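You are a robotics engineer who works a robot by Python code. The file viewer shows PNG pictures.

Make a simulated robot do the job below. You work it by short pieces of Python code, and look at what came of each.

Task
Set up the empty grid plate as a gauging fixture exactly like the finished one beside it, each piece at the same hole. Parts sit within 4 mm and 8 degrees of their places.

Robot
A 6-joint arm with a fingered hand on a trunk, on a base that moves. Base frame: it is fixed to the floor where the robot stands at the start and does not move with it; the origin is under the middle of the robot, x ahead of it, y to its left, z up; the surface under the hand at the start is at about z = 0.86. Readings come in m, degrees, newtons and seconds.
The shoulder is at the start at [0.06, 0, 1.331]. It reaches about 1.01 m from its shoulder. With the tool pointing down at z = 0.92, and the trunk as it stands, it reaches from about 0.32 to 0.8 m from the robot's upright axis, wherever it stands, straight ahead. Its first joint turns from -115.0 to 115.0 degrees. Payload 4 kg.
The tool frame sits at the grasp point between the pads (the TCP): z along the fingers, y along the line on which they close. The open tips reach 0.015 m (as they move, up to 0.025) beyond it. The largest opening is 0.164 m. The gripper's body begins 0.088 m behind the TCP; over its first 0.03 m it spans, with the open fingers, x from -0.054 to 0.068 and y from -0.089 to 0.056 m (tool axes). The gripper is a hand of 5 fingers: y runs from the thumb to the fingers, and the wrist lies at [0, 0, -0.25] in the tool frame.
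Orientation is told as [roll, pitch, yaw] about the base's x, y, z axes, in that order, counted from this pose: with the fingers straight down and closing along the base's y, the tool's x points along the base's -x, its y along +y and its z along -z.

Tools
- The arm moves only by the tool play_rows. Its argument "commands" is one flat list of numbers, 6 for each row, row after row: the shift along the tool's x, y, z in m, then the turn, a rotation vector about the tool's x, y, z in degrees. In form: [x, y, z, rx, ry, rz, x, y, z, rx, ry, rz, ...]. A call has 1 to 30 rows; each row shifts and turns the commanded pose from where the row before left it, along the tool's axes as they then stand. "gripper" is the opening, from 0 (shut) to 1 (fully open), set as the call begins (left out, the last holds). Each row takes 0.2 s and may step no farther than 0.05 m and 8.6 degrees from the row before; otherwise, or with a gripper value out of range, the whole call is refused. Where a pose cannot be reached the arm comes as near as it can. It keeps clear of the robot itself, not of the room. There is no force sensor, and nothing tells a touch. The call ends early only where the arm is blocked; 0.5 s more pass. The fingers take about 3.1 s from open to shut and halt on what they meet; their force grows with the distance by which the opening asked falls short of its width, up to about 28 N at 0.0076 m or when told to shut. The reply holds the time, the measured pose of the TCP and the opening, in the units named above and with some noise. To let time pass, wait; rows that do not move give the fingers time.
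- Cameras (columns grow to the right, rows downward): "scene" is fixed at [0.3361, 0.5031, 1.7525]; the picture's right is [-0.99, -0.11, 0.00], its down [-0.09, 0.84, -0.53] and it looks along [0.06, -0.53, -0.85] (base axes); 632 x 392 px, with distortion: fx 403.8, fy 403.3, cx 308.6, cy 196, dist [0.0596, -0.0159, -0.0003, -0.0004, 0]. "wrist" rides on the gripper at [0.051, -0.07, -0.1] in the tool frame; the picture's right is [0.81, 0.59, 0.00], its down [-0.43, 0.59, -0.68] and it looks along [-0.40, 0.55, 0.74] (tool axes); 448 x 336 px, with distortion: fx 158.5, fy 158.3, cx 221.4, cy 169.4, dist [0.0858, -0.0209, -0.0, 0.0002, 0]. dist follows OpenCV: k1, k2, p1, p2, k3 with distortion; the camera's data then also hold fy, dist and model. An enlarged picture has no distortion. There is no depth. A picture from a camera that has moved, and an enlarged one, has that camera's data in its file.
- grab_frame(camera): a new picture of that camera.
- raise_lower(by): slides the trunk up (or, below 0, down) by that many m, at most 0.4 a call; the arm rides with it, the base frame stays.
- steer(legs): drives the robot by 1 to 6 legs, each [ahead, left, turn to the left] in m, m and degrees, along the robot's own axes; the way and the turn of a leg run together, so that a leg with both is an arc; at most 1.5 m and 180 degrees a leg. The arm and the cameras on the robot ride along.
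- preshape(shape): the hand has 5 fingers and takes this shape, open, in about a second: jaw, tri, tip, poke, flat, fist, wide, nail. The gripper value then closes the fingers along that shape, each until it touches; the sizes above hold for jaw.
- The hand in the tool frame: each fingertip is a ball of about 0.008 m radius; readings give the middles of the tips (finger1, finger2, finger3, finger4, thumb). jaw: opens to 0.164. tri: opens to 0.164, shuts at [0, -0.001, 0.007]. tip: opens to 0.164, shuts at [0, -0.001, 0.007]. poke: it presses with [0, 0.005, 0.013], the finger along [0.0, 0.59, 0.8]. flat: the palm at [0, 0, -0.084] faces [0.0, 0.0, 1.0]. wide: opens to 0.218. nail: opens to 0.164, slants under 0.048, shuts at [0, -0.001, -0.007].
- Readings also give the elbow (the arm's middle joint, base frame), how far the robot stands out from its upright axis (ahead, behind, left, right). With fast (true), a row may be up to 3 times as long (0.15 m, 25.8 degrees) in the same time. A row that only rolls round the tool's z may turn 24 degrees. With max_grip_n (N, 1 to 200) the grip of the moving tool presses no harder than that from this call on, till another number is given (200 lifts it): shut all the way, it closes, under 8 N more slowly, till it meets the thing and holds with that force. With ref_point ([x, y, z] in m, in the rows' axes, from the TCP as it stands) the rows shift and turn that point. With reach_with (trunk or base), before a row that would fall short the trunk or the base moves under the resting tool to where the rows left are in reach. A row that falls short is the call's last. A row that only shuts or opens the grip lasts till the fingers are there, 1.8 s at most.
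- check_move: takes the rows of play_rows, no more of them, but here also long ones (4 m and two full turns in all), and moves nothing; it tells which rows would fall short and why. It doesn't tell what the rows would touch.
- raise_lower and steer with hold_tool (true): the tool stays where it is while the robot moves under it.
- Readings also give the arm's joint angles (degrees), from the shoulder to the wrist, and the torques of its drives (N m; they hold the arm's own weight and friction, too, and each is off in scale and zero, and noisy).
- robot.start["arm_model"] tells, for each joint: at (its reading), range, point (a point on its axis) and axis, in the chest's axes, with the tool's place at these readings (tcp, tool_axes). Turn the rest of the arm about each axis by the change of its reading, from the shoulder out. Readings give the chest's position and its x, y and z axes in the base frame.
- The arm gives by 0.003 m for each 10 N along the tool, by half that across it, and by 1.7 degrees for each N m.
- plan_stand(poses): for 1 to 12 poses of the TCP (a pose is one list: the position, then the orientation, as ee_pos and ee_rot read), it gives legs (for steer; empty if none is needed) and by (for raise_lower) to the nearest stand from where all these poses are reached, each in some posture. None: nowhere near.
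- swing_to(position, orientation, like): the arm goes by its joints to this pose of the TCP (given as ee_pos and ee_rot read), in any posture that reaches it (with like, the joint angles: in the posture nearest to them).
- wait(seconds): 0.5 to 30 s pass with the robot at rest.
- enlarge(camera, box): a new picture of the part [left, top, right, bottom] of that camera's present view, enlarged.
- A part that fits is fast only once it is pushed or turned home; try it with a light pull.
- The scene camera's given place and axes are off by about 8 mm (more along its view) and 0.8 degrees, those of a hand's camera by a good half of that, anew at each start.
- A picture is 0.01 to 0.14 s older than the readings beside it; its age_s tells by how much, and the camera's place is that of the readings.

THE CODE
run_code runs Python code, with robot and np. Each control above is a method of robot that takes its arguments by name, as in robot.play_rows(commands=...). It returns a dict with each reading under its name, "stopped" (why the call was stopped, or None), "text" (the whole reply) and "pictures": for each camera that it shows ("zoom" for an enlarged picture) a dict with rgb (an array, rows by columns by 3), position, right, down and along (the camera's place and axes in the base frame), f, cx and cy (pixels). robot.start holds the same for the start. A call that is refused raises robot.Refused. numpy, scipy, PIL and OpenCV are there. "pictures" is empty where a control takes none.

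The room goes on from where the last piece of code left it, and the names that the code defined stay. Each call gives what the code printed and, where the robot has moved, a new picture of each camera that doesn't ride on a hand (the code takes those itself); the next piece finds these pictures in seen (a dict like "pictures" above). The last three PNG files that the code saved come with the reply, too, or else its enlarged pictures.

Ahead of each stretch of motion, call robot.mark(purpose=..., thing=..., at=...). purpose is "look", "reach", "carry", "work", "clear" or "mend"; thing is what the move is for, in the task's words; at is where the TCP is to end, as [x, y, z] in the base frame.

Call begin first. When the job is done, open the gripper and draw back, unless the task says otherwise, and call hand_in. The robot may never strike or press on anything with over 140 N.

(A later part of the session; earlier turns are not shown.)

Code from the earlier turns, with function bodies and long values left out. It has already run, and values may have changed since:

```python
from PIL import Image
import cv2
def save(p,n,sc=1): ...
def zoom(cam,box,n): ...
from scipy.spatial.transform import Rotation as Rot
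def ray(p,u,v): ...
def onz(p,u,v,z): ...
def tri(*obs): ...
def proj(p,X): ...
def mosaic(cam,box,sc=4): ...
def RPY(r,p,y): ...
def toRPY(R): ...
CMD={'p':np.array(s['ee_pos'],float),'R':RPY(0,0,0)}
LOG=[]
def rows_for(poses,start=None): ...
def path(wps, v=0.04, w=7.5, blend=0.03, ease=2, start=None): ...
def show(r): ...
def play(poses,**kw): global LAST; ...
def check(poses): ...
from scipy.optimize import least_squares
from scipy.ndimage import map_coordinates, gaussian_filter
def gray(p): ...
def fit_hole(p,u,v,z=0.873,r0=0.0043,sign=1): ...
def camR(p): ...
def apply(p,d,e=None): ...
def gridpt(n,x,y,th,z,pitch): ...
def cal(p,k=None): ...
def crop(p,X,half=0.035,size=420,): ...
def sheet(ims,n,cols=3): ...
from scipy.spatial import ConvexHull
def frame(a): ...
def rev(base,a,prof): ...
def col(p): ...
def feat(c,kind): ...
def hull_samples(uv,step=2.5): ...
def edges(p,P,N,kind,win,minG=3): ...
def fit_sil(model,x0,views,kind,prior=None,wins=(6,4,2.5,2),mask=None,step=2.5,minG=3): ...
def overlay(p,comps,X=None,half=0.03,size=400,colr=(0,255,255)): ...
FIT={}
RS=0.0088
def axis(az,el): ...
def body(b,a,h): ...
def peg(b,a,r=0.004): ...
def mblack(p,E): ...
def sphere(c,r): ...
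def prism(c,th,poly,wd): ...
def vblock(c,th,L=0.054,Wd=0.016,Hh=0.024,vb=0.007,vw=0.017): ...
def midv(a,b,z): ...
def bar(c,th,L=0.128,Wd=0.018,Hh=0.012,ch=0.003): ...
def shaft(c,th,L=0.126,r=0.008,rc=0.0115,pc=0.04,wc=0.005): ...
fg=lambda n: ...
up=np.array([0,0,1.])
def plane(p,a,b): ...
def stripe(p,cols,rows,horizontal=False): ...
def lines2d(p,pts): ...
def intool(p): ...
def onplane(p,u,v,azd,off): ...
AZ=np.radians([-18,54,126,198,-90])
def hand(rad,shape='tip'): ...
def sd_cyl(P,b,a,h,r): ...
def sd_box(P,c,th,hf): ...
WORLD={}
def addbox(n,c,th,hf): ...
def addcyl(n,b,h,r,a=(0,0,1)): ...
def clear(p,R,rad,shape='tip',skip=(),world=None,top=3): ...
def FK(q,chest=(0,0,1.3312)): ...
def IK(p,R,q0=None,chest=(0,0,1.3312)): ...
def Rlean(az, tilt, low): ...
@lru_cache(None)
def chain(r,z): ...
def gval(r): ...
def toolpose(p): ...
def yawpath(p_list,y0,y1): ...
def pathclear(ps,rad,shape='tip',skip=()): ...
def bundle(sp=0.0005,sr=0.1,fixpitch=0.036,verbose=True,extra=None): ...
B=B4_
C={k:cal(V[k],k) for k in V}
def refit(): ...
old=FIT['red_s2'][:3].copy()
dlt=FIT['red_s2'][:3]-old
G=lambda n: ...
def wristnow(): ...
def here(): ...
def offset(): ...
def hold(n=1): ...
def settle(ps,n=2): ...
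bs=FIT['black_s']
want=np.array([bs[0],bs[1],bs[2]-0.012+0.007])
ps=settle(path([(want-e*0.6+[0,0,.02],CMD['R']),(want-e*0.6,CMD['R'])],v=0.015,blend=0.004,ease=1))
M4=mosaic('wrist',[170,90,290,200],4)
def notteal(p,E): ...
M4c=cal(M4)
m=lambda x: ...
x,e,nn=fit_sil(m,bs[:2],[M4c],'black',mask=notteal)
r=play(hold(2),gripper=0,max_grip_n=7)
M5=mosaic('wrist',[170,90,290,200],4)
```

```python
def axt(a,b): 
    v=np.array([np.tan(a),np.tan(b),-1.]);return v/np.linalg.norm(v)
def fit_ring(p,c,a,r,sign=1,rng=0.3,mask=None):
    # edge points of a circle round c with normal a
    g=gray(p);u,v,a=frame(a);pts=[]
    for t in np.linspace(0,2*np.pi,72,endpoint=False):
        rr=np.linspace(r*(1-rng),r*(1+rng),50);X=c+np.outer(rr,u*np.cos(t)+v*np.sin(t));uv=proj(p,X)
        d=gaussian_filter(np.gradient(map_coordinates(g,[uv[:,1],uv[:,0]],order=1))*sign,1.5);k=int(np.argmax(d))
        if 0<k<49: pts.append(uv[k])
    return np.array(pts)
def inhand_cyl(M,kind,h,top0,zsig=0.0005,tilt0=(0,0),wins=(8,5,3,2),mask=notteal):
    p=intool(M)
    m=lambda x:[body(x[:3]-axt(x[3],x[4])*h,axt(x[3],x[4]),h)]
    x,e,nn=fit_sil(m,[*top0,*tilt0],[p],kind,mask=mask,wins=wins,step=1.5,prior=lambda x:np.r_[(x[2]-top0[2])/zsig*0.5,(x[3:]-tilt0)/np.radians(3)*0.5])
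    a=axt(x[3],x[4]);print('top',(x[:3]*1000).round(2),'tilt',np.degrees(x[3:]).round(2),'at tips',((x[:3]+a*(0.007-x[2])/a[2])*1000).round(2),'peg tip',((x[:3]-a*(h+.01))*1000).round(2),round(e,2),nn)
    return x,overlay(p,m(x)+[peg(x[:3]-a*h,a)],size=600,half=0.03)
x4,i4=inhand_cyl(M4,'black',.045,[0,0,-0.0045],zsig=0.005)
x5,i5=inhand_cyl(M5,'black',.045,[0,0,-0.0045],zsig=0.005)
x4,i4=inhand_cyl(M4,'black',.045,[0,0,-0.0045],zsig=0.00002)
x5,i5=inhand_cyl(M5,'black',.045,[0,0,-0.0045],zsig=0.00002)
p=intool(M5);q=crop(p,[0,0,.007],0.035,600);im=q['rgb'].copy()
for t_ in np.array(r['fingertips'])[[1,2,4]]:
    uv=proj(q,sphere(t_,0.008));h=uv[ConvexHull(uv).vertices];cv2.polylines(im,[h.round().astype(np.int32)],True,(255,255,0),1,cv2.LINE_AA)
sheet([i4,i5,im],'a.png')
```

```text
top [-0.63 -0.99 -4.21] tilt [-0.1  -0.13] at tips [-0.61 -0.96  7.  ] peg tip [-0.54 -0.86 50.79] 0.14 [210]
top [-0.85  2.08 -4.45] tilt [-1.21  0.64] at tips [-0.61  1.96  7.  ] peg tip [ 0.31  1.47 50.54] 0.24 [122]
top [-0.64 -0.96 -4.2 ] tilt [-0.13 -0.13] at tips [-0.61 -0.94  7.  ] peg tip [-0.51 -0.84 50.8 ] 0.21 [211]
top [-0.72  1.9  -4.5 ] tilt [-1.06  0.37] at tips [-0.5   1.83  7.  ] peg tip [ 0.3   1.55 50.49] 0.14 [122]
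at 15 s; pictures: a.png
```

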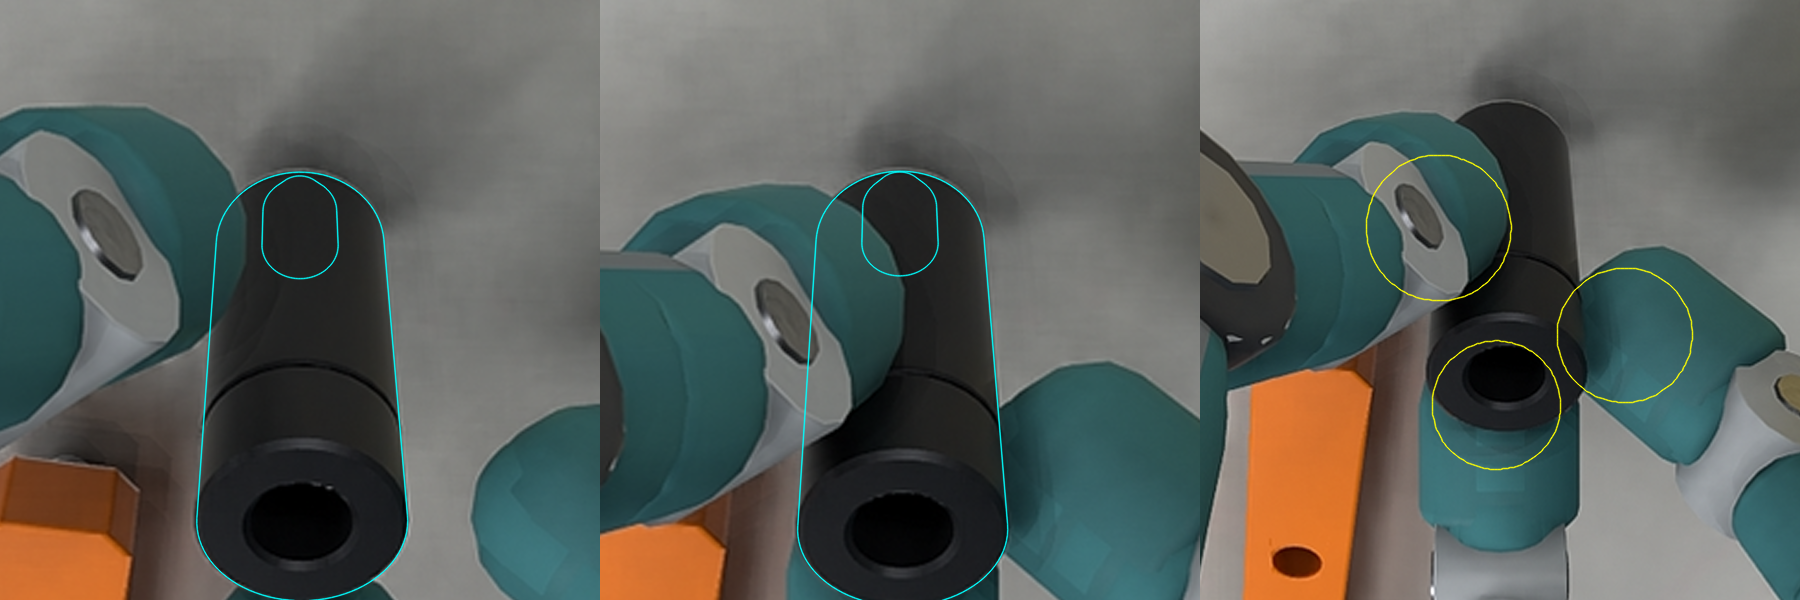

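```python
del WORLD['black_s']
Rp=RPY(0,0,-185);tip_t=np.array([0.0,0.0015,0.0505])
hov=G('B4')+[0,0,0.007]-Rp@tip_t
robot.mark(purpose='carry',thing='black standoff',at=[float(v) for v in hov-[0,0,.017]])
p0=CMD['p']
ps=settle(path([(p0+[0,0,.06],CMD['R']),(np.r_[(p0[:2]+hov[:2])/2,0.995],RPY(0,0,-152)),(hov+[0,0,.04],Rp),(hov,Rp)],v=0.035,blend=0.025),2)
check(ps);pathclear(ps,0.015)
r=play(ps,max_grip_n=20);print(r['fingertips'],r['joint torques'])
M6=mosaic('wrist',[120,10,340,210],4);save(M6,'a.png',1.5)
```

```text
every row is in reach
fingertips at the last pose, as now bent (base frame): [[0.527, 0.285, 0.934], [0.431, 0.247, 0.926], [0.413, 0.249, 0.927], [0.325, 0.302, 0.934], [0.424, 0.274, 0.926]]
[(27.2, 'v2', 'f1', 0), (42.4, 'plate', 'f2', 16), (42.4, 'plate', 'f2', 17)]
t 18.9 pos [0.4234, 0.2606, 0.9312] rot [-0.2, -0.1, 174.9] err mm [-0.6  0.4 -1.6] gap 0.0118 stopped None j [-35.5, 45.0, 0.0, 116.2, 0.6, 18.7, 129.9]
[[0.0884, -0.0288, 0.0049], [0.0094, 0.0123, 0.0076], [-0.0089, 0.0117, 0.0062], [-0.0882, -0.0295, 0.0046], [0.0007, -0.0127, 0.0077]] [-1.19, -20.36, 0.08, -4.99, 0.05, -0.08, -0.05]
at 19 s; pictures: scene, a.png
```

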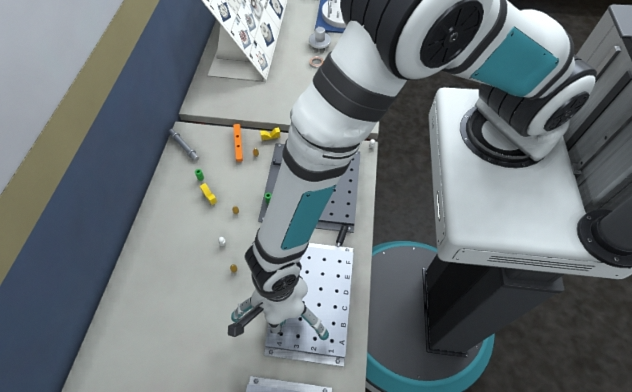

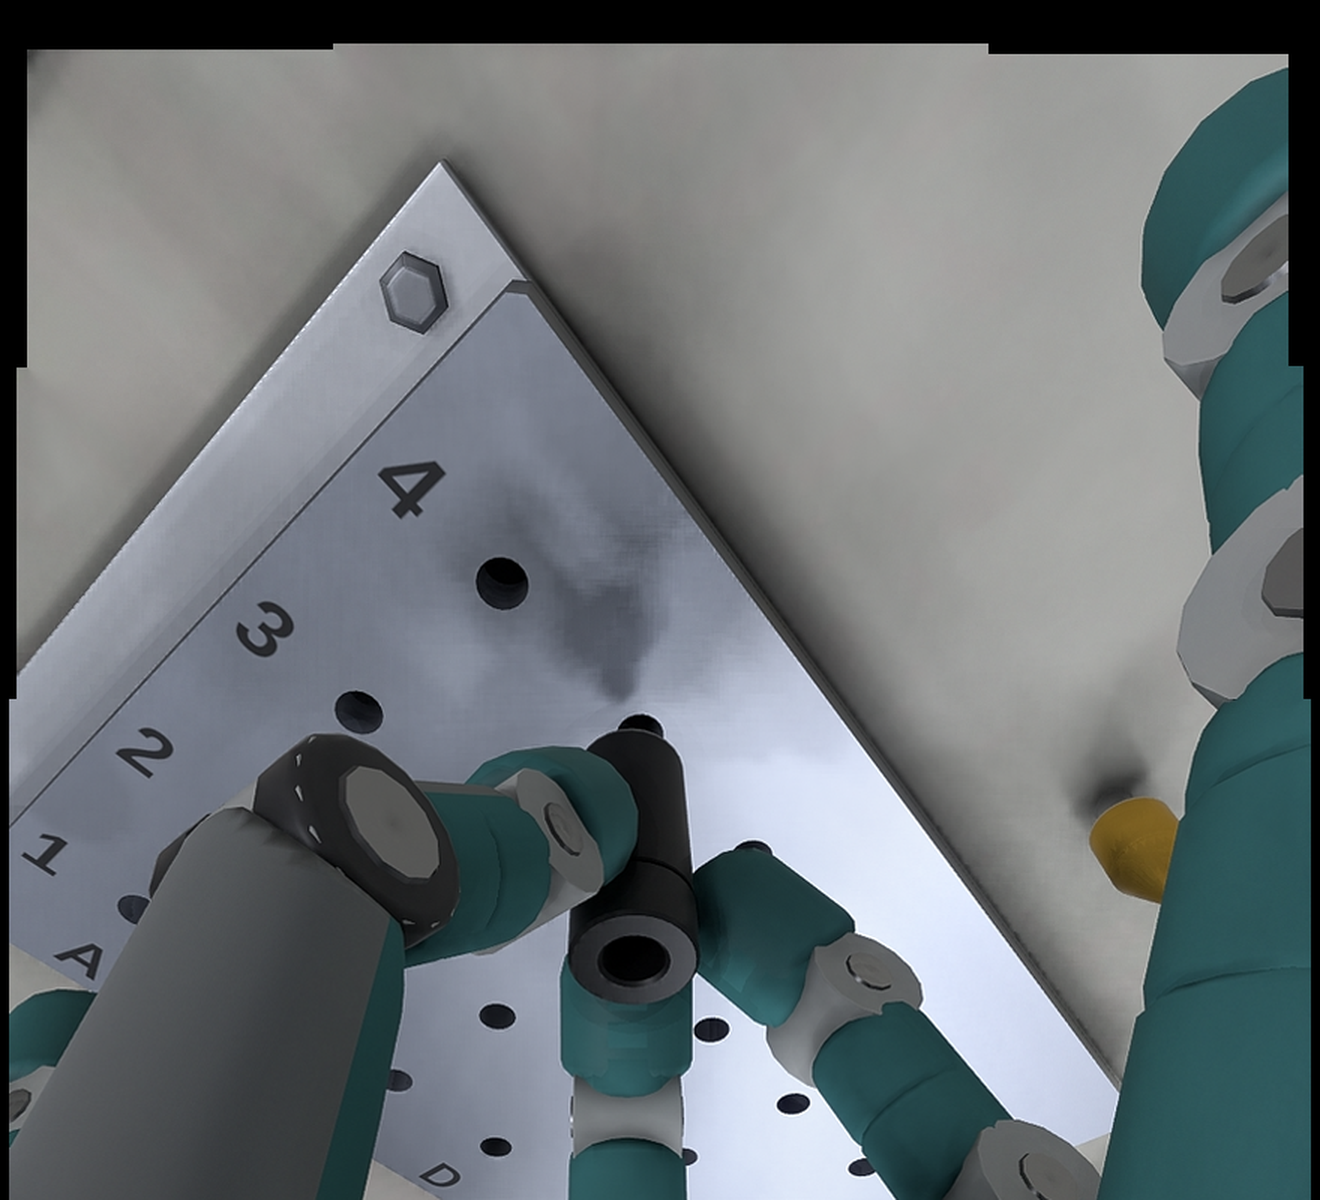

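```python
HOLES=[a+b for a in 'ABCDEF' for b in '1234']
def hole_obs(p,X,r0,rngs=(0.6,0.3,0.2)):
    g=gray(p);c=np.array(X,float);Hh,Ww=g.shape
    uv=proj(p,c)[0]
    if not(25<uv[0]<Ww-25 and 25<uv[1]<Hh-25): return None
    A=np.linspace(0,2*np.pi,48,endpoint=False);D=np.stack([np.cos(A),np.sin(A),0*A],1)
    for rg in rngs:
        rr=np.linspace(r0*(1-rg),r0*(1+rg),60);Xs=c+D[:,None]*rr[None,:,None];uv=proj(p,Xs.reshape(-1,3))
        val=map_coordinates(g,[uv[:,1],uv[:,0]],order=1,mode='nearest').reshape(48,60)
        d=gaussian_filter(np.gradient(val,axis=1),(0,1.5));k=d.argmax(1);ok=(k>0)&(k<59)&(val[:,-4:].mean(1)-val[:,:4].mean(1)>8)
        if ok.sum()<24: return None
        pts=Xs[np.arange(48),k][ok]
        f=least_squares(lambda q:np.hypot(pts[:,0]-q[0],pts[:,1]-q[1])-r0,c[:2],loss='cauchy',f_scale=0.0001,x_scale=0.001);c[:2]=f.x
    good=(np.abs(f.fun)<0.00018).sum()
    return (proj(p,c)[0],good) if good>=30 else None
def landmarks():
    L={n:(G(n),0.00432) for n in HOLES}
    L.update({n:(np.r_[v,B['rz']],0.00465) for n,v in B['rk'].items()});return L
def locate(M,verbose=True,L=None,e0=None):
    L=L or landmarks();e=np.zeros(6) if e0 is None else e0;gray(M);col(M)
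    for it in range(2):
        p=apply(M,B['dw'],e);O={}
        for n,(X,r0) in L.items():
            if (X-p['position'])@p['along']<0.03: continue
            o=hole_obs(p,X,r0)
            if o: O[n]=o[0]
        if not O: print('no holes');return apply(M,B['dw']),None
        X=np.array([L[n][0] for n in O]);U=np.array(list(O.values()))
        f=least_squares(lambda e:np.r_[(proj(apply(M,B['dw'],e),X)-U).ravel()/0.2,e[:3]/0.001,e[3:]/np.radians(0.15)],e,x_scale=0.001,loss='soft_l1');e=f.x
    p=apply(M,B['dw'],e);pt=intool(M);R=camR(p)@camR(pt).T;t=p['position']-R@pt['position']
    if verbose: print('holes',list(O),'rms',round(float(np.sqrt((f.fun[:-6]**2).mean())*.2),2),'e',(e[:3]*1000).round(2),np.degrees(e[3:]).round(2),'| TCP-cmd',((t-CMD['p'])*1000).round(2),Rot.from_matrix(R@CMD['R'].T).as_rotvec(degrees=True).round(2))
    M['obs']=O
    return p,(t,R)
p6,(t6,R6)=locate(M6)
x6,i6=inhand_cyl(M6,'black',.045,[-0.0007,0.002,-0.0045],zsig=0.001)
a=R6@axt(*x6[3:]);top=t6+R6@x6[:3];tip=top-a*.055
print('axis',a,'peg tip - hole',(tip-G('B4'))*1000)
sheet([i6],'a.png',1)
```

```text
holes ['A3', 'A4', 'C2', 'D1', 'D3', 'E3'] rms 0.06 e [ 0.87  0.49 -0.61] [0.   0.05 0.  ] | TCP-cmd [-0.47  2.22 -0.76] [0.11 0.08 0.01]
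top [ 0.62  0.22 -6.68] tilt [-0.11 -0.02] at tips [0.65 0.22 7.  ] peg tip [ 0.73  0.24 48.32] 0.2 [117]
axis [-0.0005 -0.0015  1.    ] peg tip - hole [0.303  3.5102 8.4208]
at 19 s; pictures: a.png
```

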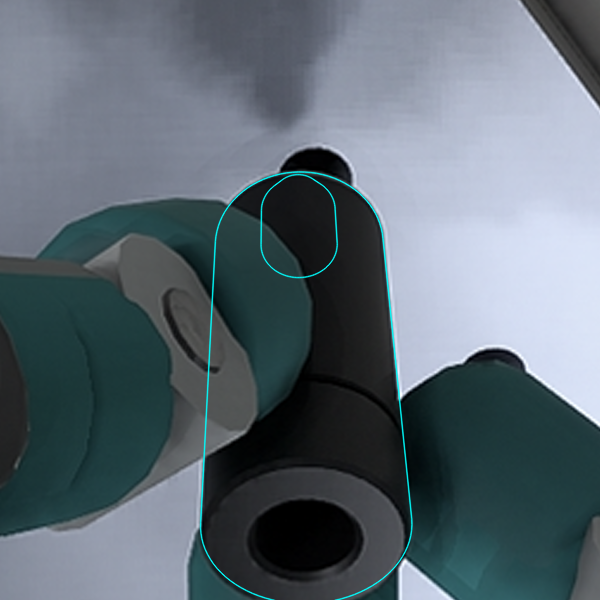

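```python
def circum(r):
    F=np.array(r['fingertips'])[[1,2,4]][:,:2]
    f=least_squares(lambda q:np.hypot(*(F-q[:2]).T)-q[2],[0,0,.015],x_scale=0.001);return f.x
def bodyb(b,a,h,db): return rev(b,a,[(-db,RS+db-.0005),(.0005-db,RS+db),(h+db-.0005,RS+db),(h+db,RS+db-.0005)])
def inhand_cyl(M,kind,h,ztop,r,zsig=0.0003,csig=0.0005,wins=(8,5,3,2),mask=notteal):
    p=intool(M);cc=circum(r)
    m=lambda x:[bodyb(x[:3]-axt(x[3],x[4])*h,axt(x[3],x[4]),h,x[5])]
    def attips(x): a=axt(x[3],x[4]);return x[:3]+a*(0.007-x[2])/a[2]
    x,e,nn=fit_sil(m,[cc[0],cc[1],ztop,0,0,0],[p],kind,mask=mask,wins=wins,step=1.5,prior=lambda x:0.5*np.r_[(x[2]-ztop)/zsig,x[3:5]/np.radians(4),(attips(x)[:2]-cc[:2])/csig,x[5]/0.0003])
    a=axt(x[3],x[4]);print('circ',(cc*1000).round(2),'top',(x[:3]*1000).round(2),'tilt',np.degrees(x[3:5]).round(2),'bias',round(x[5]*1000,2),'at tips',(attips(x)*1000).round(2),'peg tip',((x[:3]-a*(h+.01))*1000).round(2),round(e,2),nn)
    return (x[:3]-a*(h+.01),a),overlay(p,m(x)+[peg(x[:3]-a*h,a)],size=600,half=0.03)
(pt_,at_),i6=inhand_cyl(M6,'black',.045,-0.0044,r)
print('axis',R6@at_,'peg tip - hole',(t6+R6@pt_-G('B4'))*1000)
sheet([i6],'a.png',1)
```

```text
circ [ 0.6   1.35 14.05] top [ 1.17 -0.52 -4.37] tilt [ 1.41 -2.45] bias -0.02 at tips [ 0.89 -0.04  7.  ] peg tip [-0.19  1.82 50.57] 0.29 [125]
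axis [0.0296 0.0384 0.9988] peg tip - hole [-0.7523  2.0117  6.1724]
at 19 s; pictures: a.png
```

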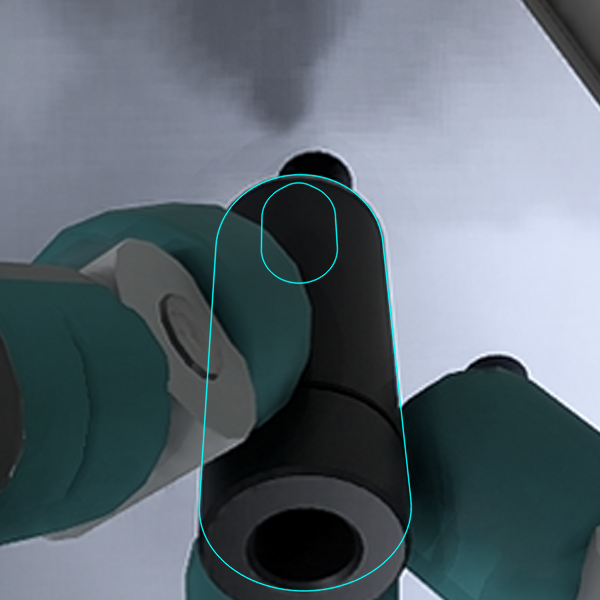

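```python
Z=robot.enlarge(camera='wrist',box=[192,122,267,186])['pictures']['zoom'];print(Z['f'],Z['rgb'].shape)
g=(np.clip(Z['rgb']/255.*2.2,0,1)**0.7*255).astype(np.uint8)
Image.fromarray(g).resize((g.shape[1]*3,g.shape[0]*3),Image.BICUBIC).save('a.png')
```

```text
827.2 (333, 448, 3)
at 19 s; pictures: a.png
```

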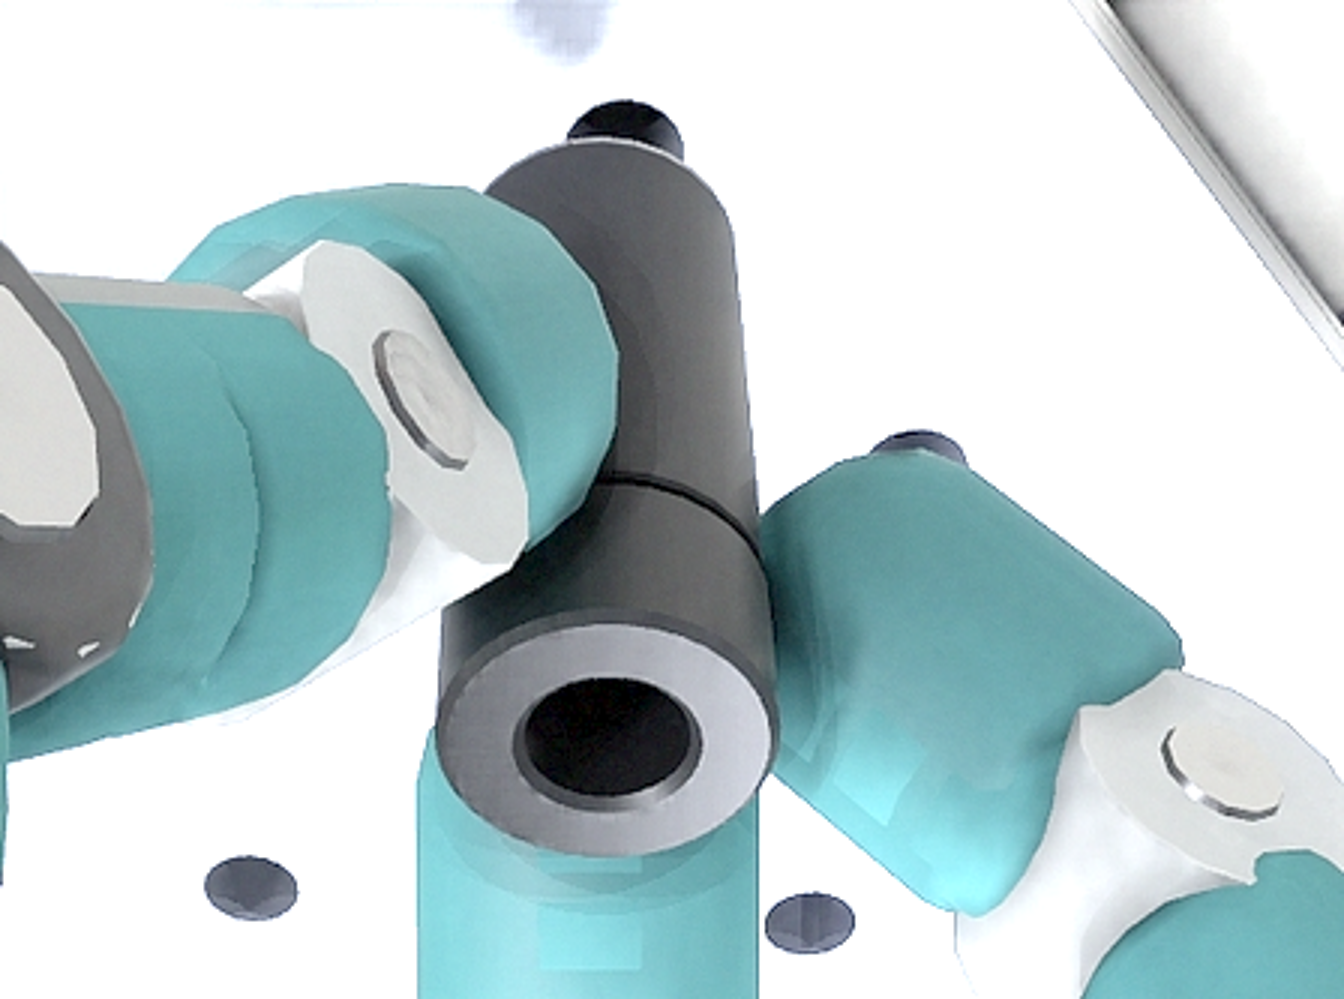

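```python
def circ_pts(c,a,r,n=60):
    u,v,a=frame(a);t=np.linspace(0,2*np.pi,n,endpoint=False);d=np.outer(np.cos(t),u)+np.outer(np.sin(t),v);return c+r*d,np.cross(a,d),d
def sil_pts(o,b,a,r0,r1,h0,h1,n=25):
    # outline of a cone or cylinder seen from o
    w_=o-b;wa=w_@a;wr=w_-a*wa;D=np.linalg.norm(wr);e1=wr/D;e2=np.cross(a,e1);k=(r1-r0)/(h1-h0)
    cs=np.clip((r0+k*(wa-h0))/D,-1,1);sn=np.sqrt(1-cs*cs);P=[];Tn=[]
    for s_ in(-1,1):
        d=e1*cs+e2*sn*s_;hs=np.linspace(h0,h1,n);P.append(b+np.outer(hs,a)+np.outer(r0+k*(hs-h0),d));Tn.append(np.tile(a+k*d,(n,1)))
    return np.vstack(P),np.vstack(Tn)
def occluded(o,P,S,Sr):
    d=P-o;L=np.linalg.norm(d,axis=1);d=d/L[:,None];w_=S-o;t=d@w_.T;dd=(w_**2).sum(1)[None]-t**2
    return ((dd<Sr[None]**2)&(t<L[:,None]+0.002)).any(1)
def fit_curves(model,x0,views,prior=None,wins=(7,5,3,2),occ=None,minG=2.0):
    x=np.array(x0,float)
    for win in wins:
        D=[]
        for vi,p in enumerate(views):
            P,Tn,vis=model(x,p['position'])
            if occ is not None and occ[vi] is not None: vis=vis&~occluded(p['position'],P,*occ[vi])
            uv=proj(p,P);t2=proj(p,P+Tn*1e-4)-uv;N=np.stack([t2[:,1],-t2[:,0]],1);N/=np.linalg.norm(N,axis=1)[:,None]+1e-12
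            Hh,Ww=p['rgb'].shape[:2];vis=vis&(uv[:,0]>12)&(uv[:,1]>12)&(uv[:,0]<Ww-12)&(uv[:,1]<Hh-12)
            c=col(p);t=np.arange(-win-1,win+1.01,0.25);Q=uv[:,None]+N[:,None]*t[None,:,None]
            val=np.stack([map_coordinates(c[...,i],[Q[...,1],Q[...,0]],order=1,mode='nearest') for i in range(3)],-1)
            g=gaussian_filter(np.linalg.norm(np.gradient(val,axis=1),axis=2)*4,(0,2))
            pk=np.zeros_like(g);pk[:,1:-1]=g[:,1:-1]*((g[:,1:-1]>=g[:,:-2])&(g[:,1:-1]>g[:,2:]))
            k=(np.sqrt(pk)*np.exp(-0.5*(t/(win*0.8))**2)).argmax(1);ok=vis&(pk[np.arange(len(k)),k]>minG)
            D.append((p,ok,N[ok],(uv+N*t[k][:,None])[ok]))
        def res(x):
            r_=[((proj(p,model(x,p['position'])[0][ok])-E)*N).sum(1) for p,ok,N,E in D]
            if prior is not None: r_.append(prior(x))
            return np.concatenate(r_)
        npr=len(prior(x)) if prior is not None else 0
        def loss(z):
            rho=np.stack([np.log1p(z),1/(1+z),-1/(1+z)**2])
            if npr: rho[:,-npr:]=np.stack([z[-npr:],np.ones(npr),np.zeros(npr)])
            return rho
        f=least_squares(res,x,x_scale=0.001,loss=loss,f_scale=max(0.5,win/4));x=f.x
    rr=f.fun[:len(f.fun)-npr]
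    return x,(round(float(np.median(np.abs(rr))),2),int((np.abs(rr)<1).sum()),len(rr)),D
def draw(p,model,x,D=None,X=None,half=0.03,size=600,gain=1.5):
    P,Tn,vis=model(x,p['position']);q=crop(p,P.mean(0) if X is None else X,half,size);im=(np.clip(q['rgb']/255.*gain,0,1)**0.8*255).astype(np.uint8)
    ok=vis if D is None else D[1]
    for (u,v),o,vv in zip(proj(q,P),ok,vis):
        if vv: cv2.circle(im,(int(round(u*16)),int(round(v*16))),18,(255,255,0) if o else (255,0,255),-1,cv2.LINE_AA,4)
    return im
RTOP=[0.00815,0.0048]
def m_standoff(b,a,h,o,rt=None,pegv=False):
    rt=rt or RTOP;P=[];Tn=[];Vi=[];topv=(o-(b+a*h))@a>0
    for r_ in rt:
        p_,t_,d=circ_pts(b+a*h,a,r_,60 if r_>.006 else 40);P.append(p_);Tn.append(t_);Vi.append(np.full(len(p_),topv))
    p_,t_,d=circ_pts(b+a*(0.0006),a,RS,100);w_=o-p_;w_/=np.linalg.norm(w_,axis=1)[:,None];P.append(p_);Tn.append(t_);Vi.append(((w_*d).sum(1)>0.03))
    p_,t_=sil_pts(o,b,a,RS,RS,0.001,h-0.001,int(h*700));P.append(p_);Tn.append(t_);Vi.append(np.ones(len(p_),bool))
    return np.vstack(P),np.vstack(Tn),np.concatenate(Vi)
def handocc(r,infl=0.0022,which=(0,1,2,3,4)):
    F=np.array(r['fingertips']);S=[];Sr=[]
    for i in which:
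        a=AZ[i];c,rr=chain(round(float(np.hypot(*F[i,:2])),4),round(float(F[i,2]),4));S.append(np.stack([c[:,0]*np.cos(a),c[:,0]*np.sin(a),c[:,1]],1));Sr.append(rr+infl)
    return np.vstack(S),np.concatenate(Sr)
r4=LOG[-4][0];r5=LOG[-2][0];r6=LOG[-1][0];print(r4['clock'],r5['clock'])
m=lambda x,o:m_standoff(x[:3]-axt(x[3],x[4])*.045,axt(x[3],x[4]),.045,o,[x[5],x[6]])
ims=[]
for M,rr_,x0 in((M4,r4,[-.0006,-.001,-.0043,0,0]),(M5,r5,[-.0007,.0019,-.0044,-.02,.01]),(M6,r6,[0,.0015,-.0044,0,0])):
    p=intool(M);x,q,D=fit_curves(m,x0+RTOP,[p],prior=lambda x:np.r_[(x[2]+.0043)/0.00002],occ=[handocc(rr_,which=(0,4))])
    a=axt(*x[3:5]);print((x[:3]*1000).round(2),np.degrees(x[3:5]).round(2),x[5:]*1000,q,'tip',(x[:3]-a*.055)*1000);ims.append(draw(p,m,x,D[0]))
sheet(ims,'a.png')
```

```text
12.7 14.9
[-0.26 -1.62 -4.3 ] [ 0.36 -0.9 ] [8.8236 4.2482] (0.24, 166, 174) tip [-0.5999 -0.7493 50.6923]
[-0.43  1.51 -4.3 ] [-0.67 -0.25] [8.8643 4.2691] (0.22, 163, 171) tip [ 0.2047  1.7512 50.6957]
[-1.26  2.8  -4.3 ] [-2.13  2.31] [8.6233 4.9899] (0.26, 157, 175) tip [ 0.7869  0.585  50.6163]
at 19 s; pictures: a.png
```

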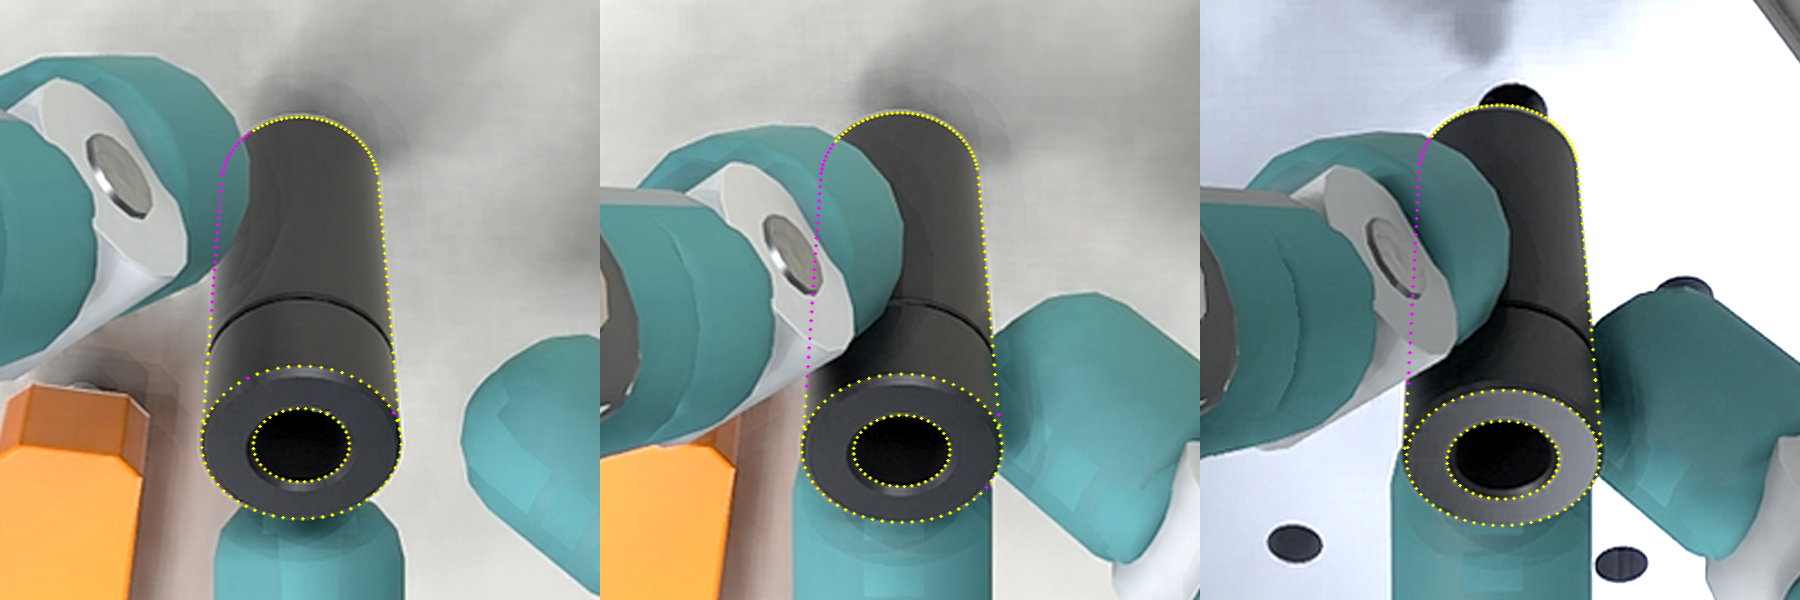

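```python
def occmask(r,which=(0,4),zback=0.0):
    S,Sr=handocc(r,which=which)
    def mk(p,E):
        d=np.array([ray(p,u,v)[1] for u,v in E]);w_=S-p['position'];t=d@w_.T
        return ~(((w_**2).sum(1)[None]-t**2<Sr[None]**2)&(t>0)).any(1)
    return mk
def inhand_cyl(M,h,ztop,r,zsig=0.0007,csig=0.0005,kind='any'):
    p=intool(M);cc=circum(r);mk=occmask(r)
    m=lambda x:[bodyb(x[:3]-axt(x[3],x[4])*h,axt(x[3],x[4]),h,x[5])]
    def attips(x): a=axt(x[3],x[4]);return x[:3]+a*(0.007-x[2])/a[2]
    pr=lambda x:1.0*np.r_[(x[2]-ztop)/zsig,x[3:5]/np.radians(4),(attips(x)[:2]-cc[:2]-[-.0004,0])/csig,x[5]/0.0002]
    x,e,nn=fit_sil(m,[cc[0]-.0004,cc[1],ztop,0,0,0],[p],kind,mask=mk,wins=(7,5,3,2),step=2,prior=pr,minG=2)
    a=axt(x[3],x[4]);print('circ',(cc*1000).round(2),'top',(x[:3]*1000).round(2),'tilt',np.degrees(x[3:5]).round(2),'bias',round(x[5]*1000,2),'at tips',(attips(x)*1000).round(2),'peg tip',((x[:3]-a*(h+.01))*1000).round(2),round(e,2),nn)
    return (x[:3]-a*(h+.01),a),overlay(p,m(x)+[peg(x[:3]-a*h,a)],size=600,half=0.03)
_,i5=inhand_cyl(M5,.045,-0.0044,r5)
(pt_,at_),i6=inhand_cyl(M6,.045,-0.0044,r6)
d=t6+R6@pt_-G('B4');print('axis',R6@at_,'peg tip - hole',d*1000)
r=play(settle([(CMD['p']-[d[0],d[1],d[2]-0.003],CMD['R'])],2))
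M7=mosaic('wrist',[150,70,300,210],4);p7,(t7,R7)=locate(M7)
(pt_,at_),i7=inhand_cyl(M7,.045,-0.0044,r)
d=t7+R7@pt_-G('B4');print('axis',R7@at_,'peg tip - hole',d*1000,r['fingertips'],r['joint torques'])
sheet([i5,i6,i7],'a.png')
```

```text
circ [ 0.15  1.81 14.11] top [-0.53  1.66 -4.43] tilt [-0.58 -0.16] bias 0.11 at tips [-0.41  1.69  7.  ] peg tip [ 0.03  1.81 50.57] 0.24 [165]
circ [ 0.6   1.35 14.05] top [-0.44  1.53 -5.99] tilt [-1.51  1.53] bias -0.01 at tips [-0.1   1.19  7.  ] peg tip [ 1.01  0.07 48.97] 0.17 [160]
axis [-0.0272 -0.0262  0.9993] peg tip - hole [0.5926 3.6555 7.7707]
t 19.6 pos [0.4229, 0.2581, 0.9283] rot [-0.3, -0.1, 175.0] err mm [-0.6  1.6  0.3] gap 0.0118 stopped None j [-35.2, 45.5, 0.0, 116.2, 0.7, 18.1, 129.4]
holes ['A3', 'A4', 'C2', 'D1', 'E3'] rms 0.07 e [0.34 0.57 0.39] [-0.06  0.05 -0.09] | TCP-cmd [ 0.69  2.97 -0.16] [0.17 0.07 0.08]
circ [ 0.6   1.35 14.05] top [-0.18  1.15 -6.34] tilt [-1.22  1.25] bias 0.0 at tips [0.1  0.86 7.  ] peg tip [ 0.99 -0.05 48.64] 0.2 [162]
axis [-0.0219 -0.0228  0.9995] peg tip - hole [1.1591 0.9183 3.9331] [[0.0884, -0.0288, 0.0049], [0.0094, 0.0123, 0.0076], [-0.0089, 0.0117, 0.0062], [-0.0882, -0.0295, 0.0046], [0.0007, -0.0127, 0.0077]] [-1.28, -20.92, -0.11, -4.82, -0.07, -0.01, -0.01]
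at 20 s; pictures: scene, a.png
```

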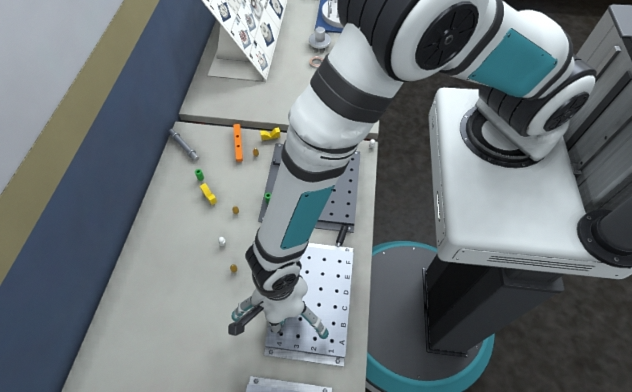

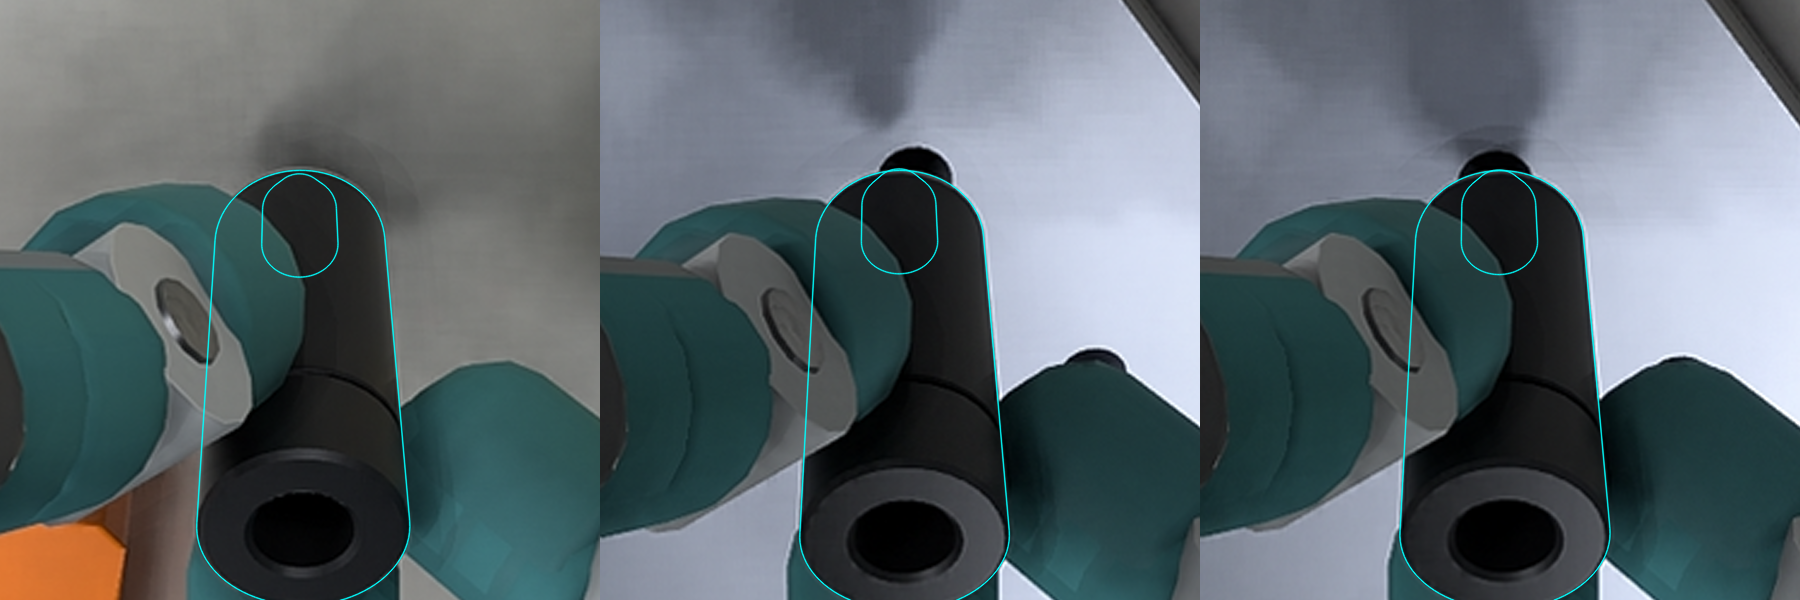

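```python
robot.mark(purpose='work',thing='black standoff',at=[float(v) for v in G('B4')+[0,0,.039]])
p0=CMD['p']+[-0.001,-0.0009,0]
ps=[(p0-[0,0,z],CMD['R']) for z in(0.001,0.003,0.006,0.009,0.012,0.0145,0.0165,0.0165)]
r=play(ps);print(r['fingertips'],r['joint torques'])
M8=mosaic('wrist',[150,70,300,210],4);p8,(t8,R8)=locate(M8)
(pt_,at_),i8=inhand_cyl(M8,.045,-0.006,r,zsig=0.002)
d=t8+R8@pt_-G('B4');print('axis',R8@at_,'peg tip - hole',d*1000)
sheet([i8,overlay(p8,[body(G('B4'),up,.045)],size=600)],'a.png',2)
```

```text
t 21.3 pos [0.4232, 0.2586, 0.9143] rot [-0.3, 0.0, 175.1] err mm [0.7 3.  2.8] gap 0.0119 stopped None j [-35.1, 47.5, 0.0, 115.5, 0.9, 16.6, 129.2]
[[0.0884, -0.0288, 0.0049], [0.0089, 0.0108, 0.0054], [-0.0089, 0.0117, 0.0062], [-0.0882, -0.0295, 0.0046], [-0.0008, -0.0112, 0.006]] [-0.36, -17.2, 0.02, -3.53, -0.12, 0.44, 0.05]
holes ['A4', 'C2', 'D3', 'E3'] rms 0.06 e [ 0.62 -0.43 -0.23] [-0.06  0.04 -0.14] | TCP-cmd [0.96 3.18 3.13] [ 0.28 -0.1   0.07]
circ [-0.48  1.8  13.  ] top [-0.99  2.18 -5.4 ] tilt [-1.54  1.67] bias 0.16 at tips [-0.66  1.82  7.  ] peg tip [ 0.49  0.58 49.55] 0.2 [162]
axis [-0.031  -0.0317  0.999 ] peg tip - hole [  0.0198  -0.2468 -10.1998]
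at 21 s; pictures: scene, a.png
```

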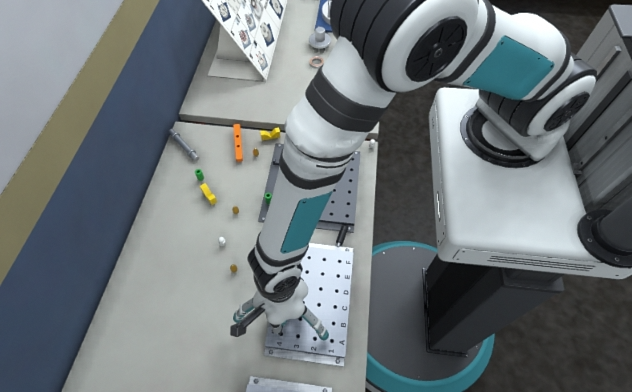

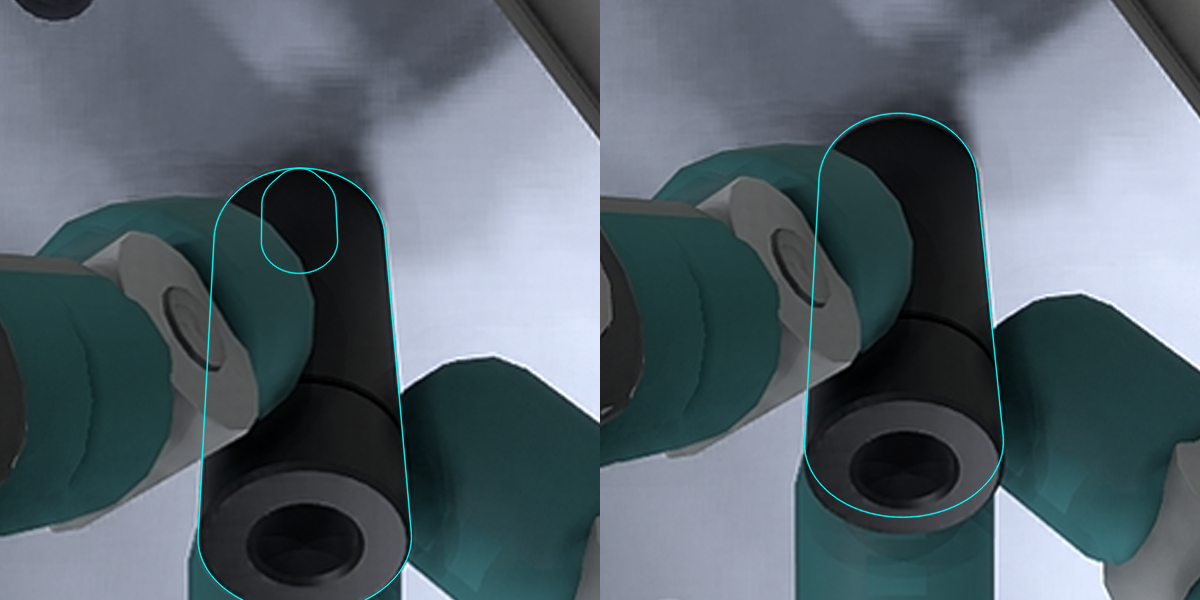

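```python
p0=CMD['p']+[0.001,0.001,0]
ps=[(p0+[0,0,z],CMD['R']) for z in(0.0,0.002,0.004,0.005,0.005)]
r=play(ps);print(r['fingertips'],r['joint torques'])
M9=mosaic('wrist',[150,70,300,210],4);p9,(t9,R9)=locate(M9)
(pt_,at_),i9=inhand_cyl(M9,.045,-0.0055,r,zsig=0.002)
d=t9+R9@pt_-G('B4');print('axis',R9@at_,'peg tip - hole',d*1000,'TCP rise',(t9-t8)*1000)
sheet([i9,overlay(p9,[body(G('B4'),up,.045)],size=600)],'a.png',2)
```

```text
t 22.4 pos [0.4224, 0.257, 0.9164] rot [-0.2, -0.1, 175.1] err mm [-1.1  0.4 -0.1] gap 0.0124 stopped None j [-35.1, 47.2, 0.0, 115.5, 0.8, 17.1, 129.3]
[[0.0884, -0.0288, 0.0049], [0.0088, 0.0116, 0.0069], [-0.0089, 0.0117, 0.0062], [-0.0882, -0.0295, 0.0046], [-0.0005, -0.0117, 0.0076]] [-0.44, -20.84, 0.2, -4.77, -0.02, 0.09, -0.1]
holes ['A4', 'C2', 'D3', 'E3'] rms 0.02 e [ 0.01 -0.56  1.15] [-0.06  0.07 -0.06] | TCP-cmd [ 0.44  2.26 -0.13] [0.12 0.09 0.09]
circ [-0.11  1.65 13.35] top [-0.6   2.05 -5.5 ] tilt [-1.13  1.68] bias 0.12 at tips [-0.35  1.68  7.  ] peg tip [ 0.49  0.43 49.47] 0.19 [164]
axis [-0.0206 -0.0297  0.9993] peg tip - hole [ 0.3467 -0.1699 -8.3635] TCP rise [0.4754 0.0709 1.7482]
at 22 s; pictures: scene, a.png
```

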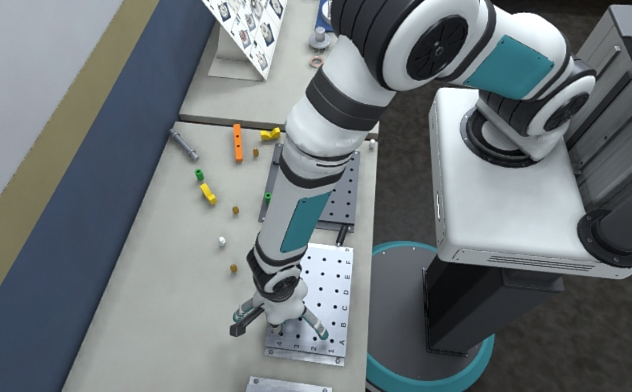

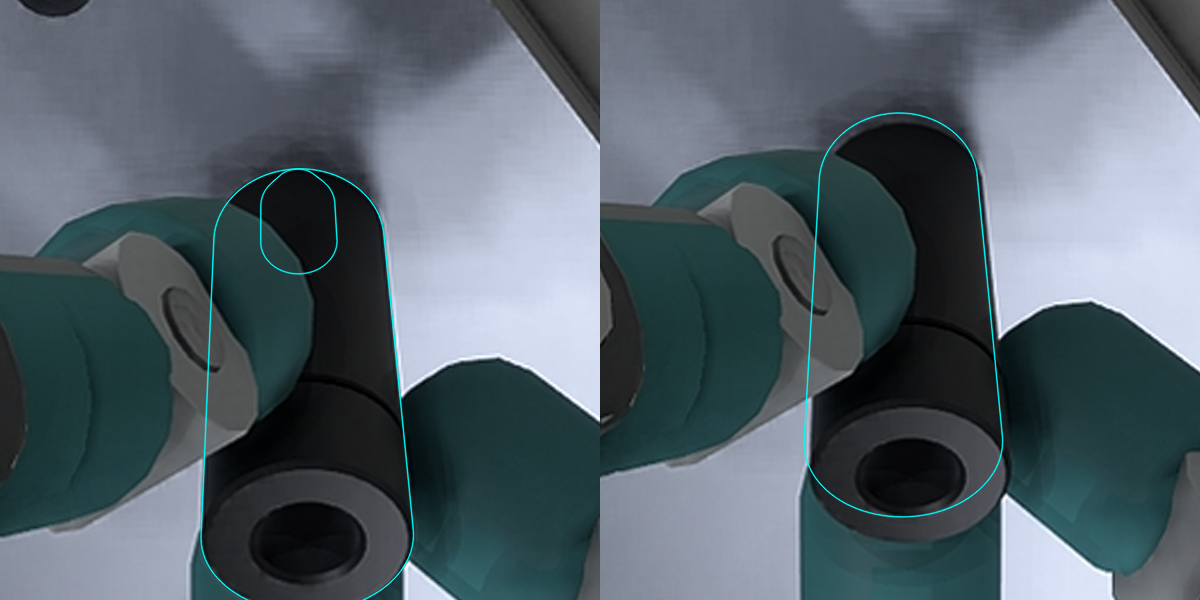

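```python
Rn=Rot.from_rotvec(np.radians([-1.2,1.0,0])).as_matrix()@CMD['R']
piv=np.array([0.0005,0.0004,0.0445])
base=CMD['p']+CMD['R']@piv-Rn@piv     # peg stays over the hole while the hand straightens it
ps=[(CMD['p']+[0,0,.004],CMD['R']),(base+[0,0,.0095],Rn),(base+[0,0,.0095],Rn)]+[(base+[0,0,z],Rn) for z in(.007,.004,.001,-.002,-.005,-.008,-.008)]
r=play(ps,max_grip_n=28);print(r['fingertips'],r['joint torques'])
M10=mosaic('wrist',[150,70,300,210],4);p10,(t10,R10)=locate(M10)
(pt_,at_),i9=inhand_cyl(M10,.045,-0.0055,r,zsig=0.002)
d=t10+R10@pt_-G('B4');print('axis',R10@at_,'peg tip - hole',d*1000,'TCP',(t10-t8)*1000)
sheet([i9,overlay(p10,[body(G('B4'),up,.045)],size=600)],'a.png',2)
```

```text
t 24.8 pos [0.4233, 0.259, 0.914] rot [1.4, -0.9, 175.1] err mm [-0.9  1.4  5.5] gap 0.0125 stopped None j [-35.5, 48.4, 0.0, 113.6, -1.2, 19.5, 131.6]
[[0.0901, -0.0283, 0.0051], [0.0085, 0.0111, 0.0064], [-0.0095, 0.0123, 0.0048], [-0.0906, -0.0288, 0.0048], [-0.0001, -0.0109, 0.0056]] [-0.39, -16.66, 0.08, -4.03, -0.09, -0.28, -0.03]
holes ['A4', 'C2', 'D3', 'E3'] rms 0.03 e [0.35 0.52 1.61] [-0.06  0.07 -0.06] | TCP-cmd [0.55 2.71 4.88] [-0.11 -0.02  0.08]
circ [-1.13  2.19 13.13] top [-1.05  2.61 -6.05] tilt [-0.9  1.5] bias 0.19 at tips [-0.84  2.27  7.  ] peg tip [-0.18  1.17 48.92] 0.06 [160]
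axis [-0.0009 -0.0018  1.    ] peg tip - hole [ -0.2522  -0.6901 -10.779 ] TCP [ 1.3628  1.4563 -1.2647]
at 25 s; pictures: scene, a.png
```

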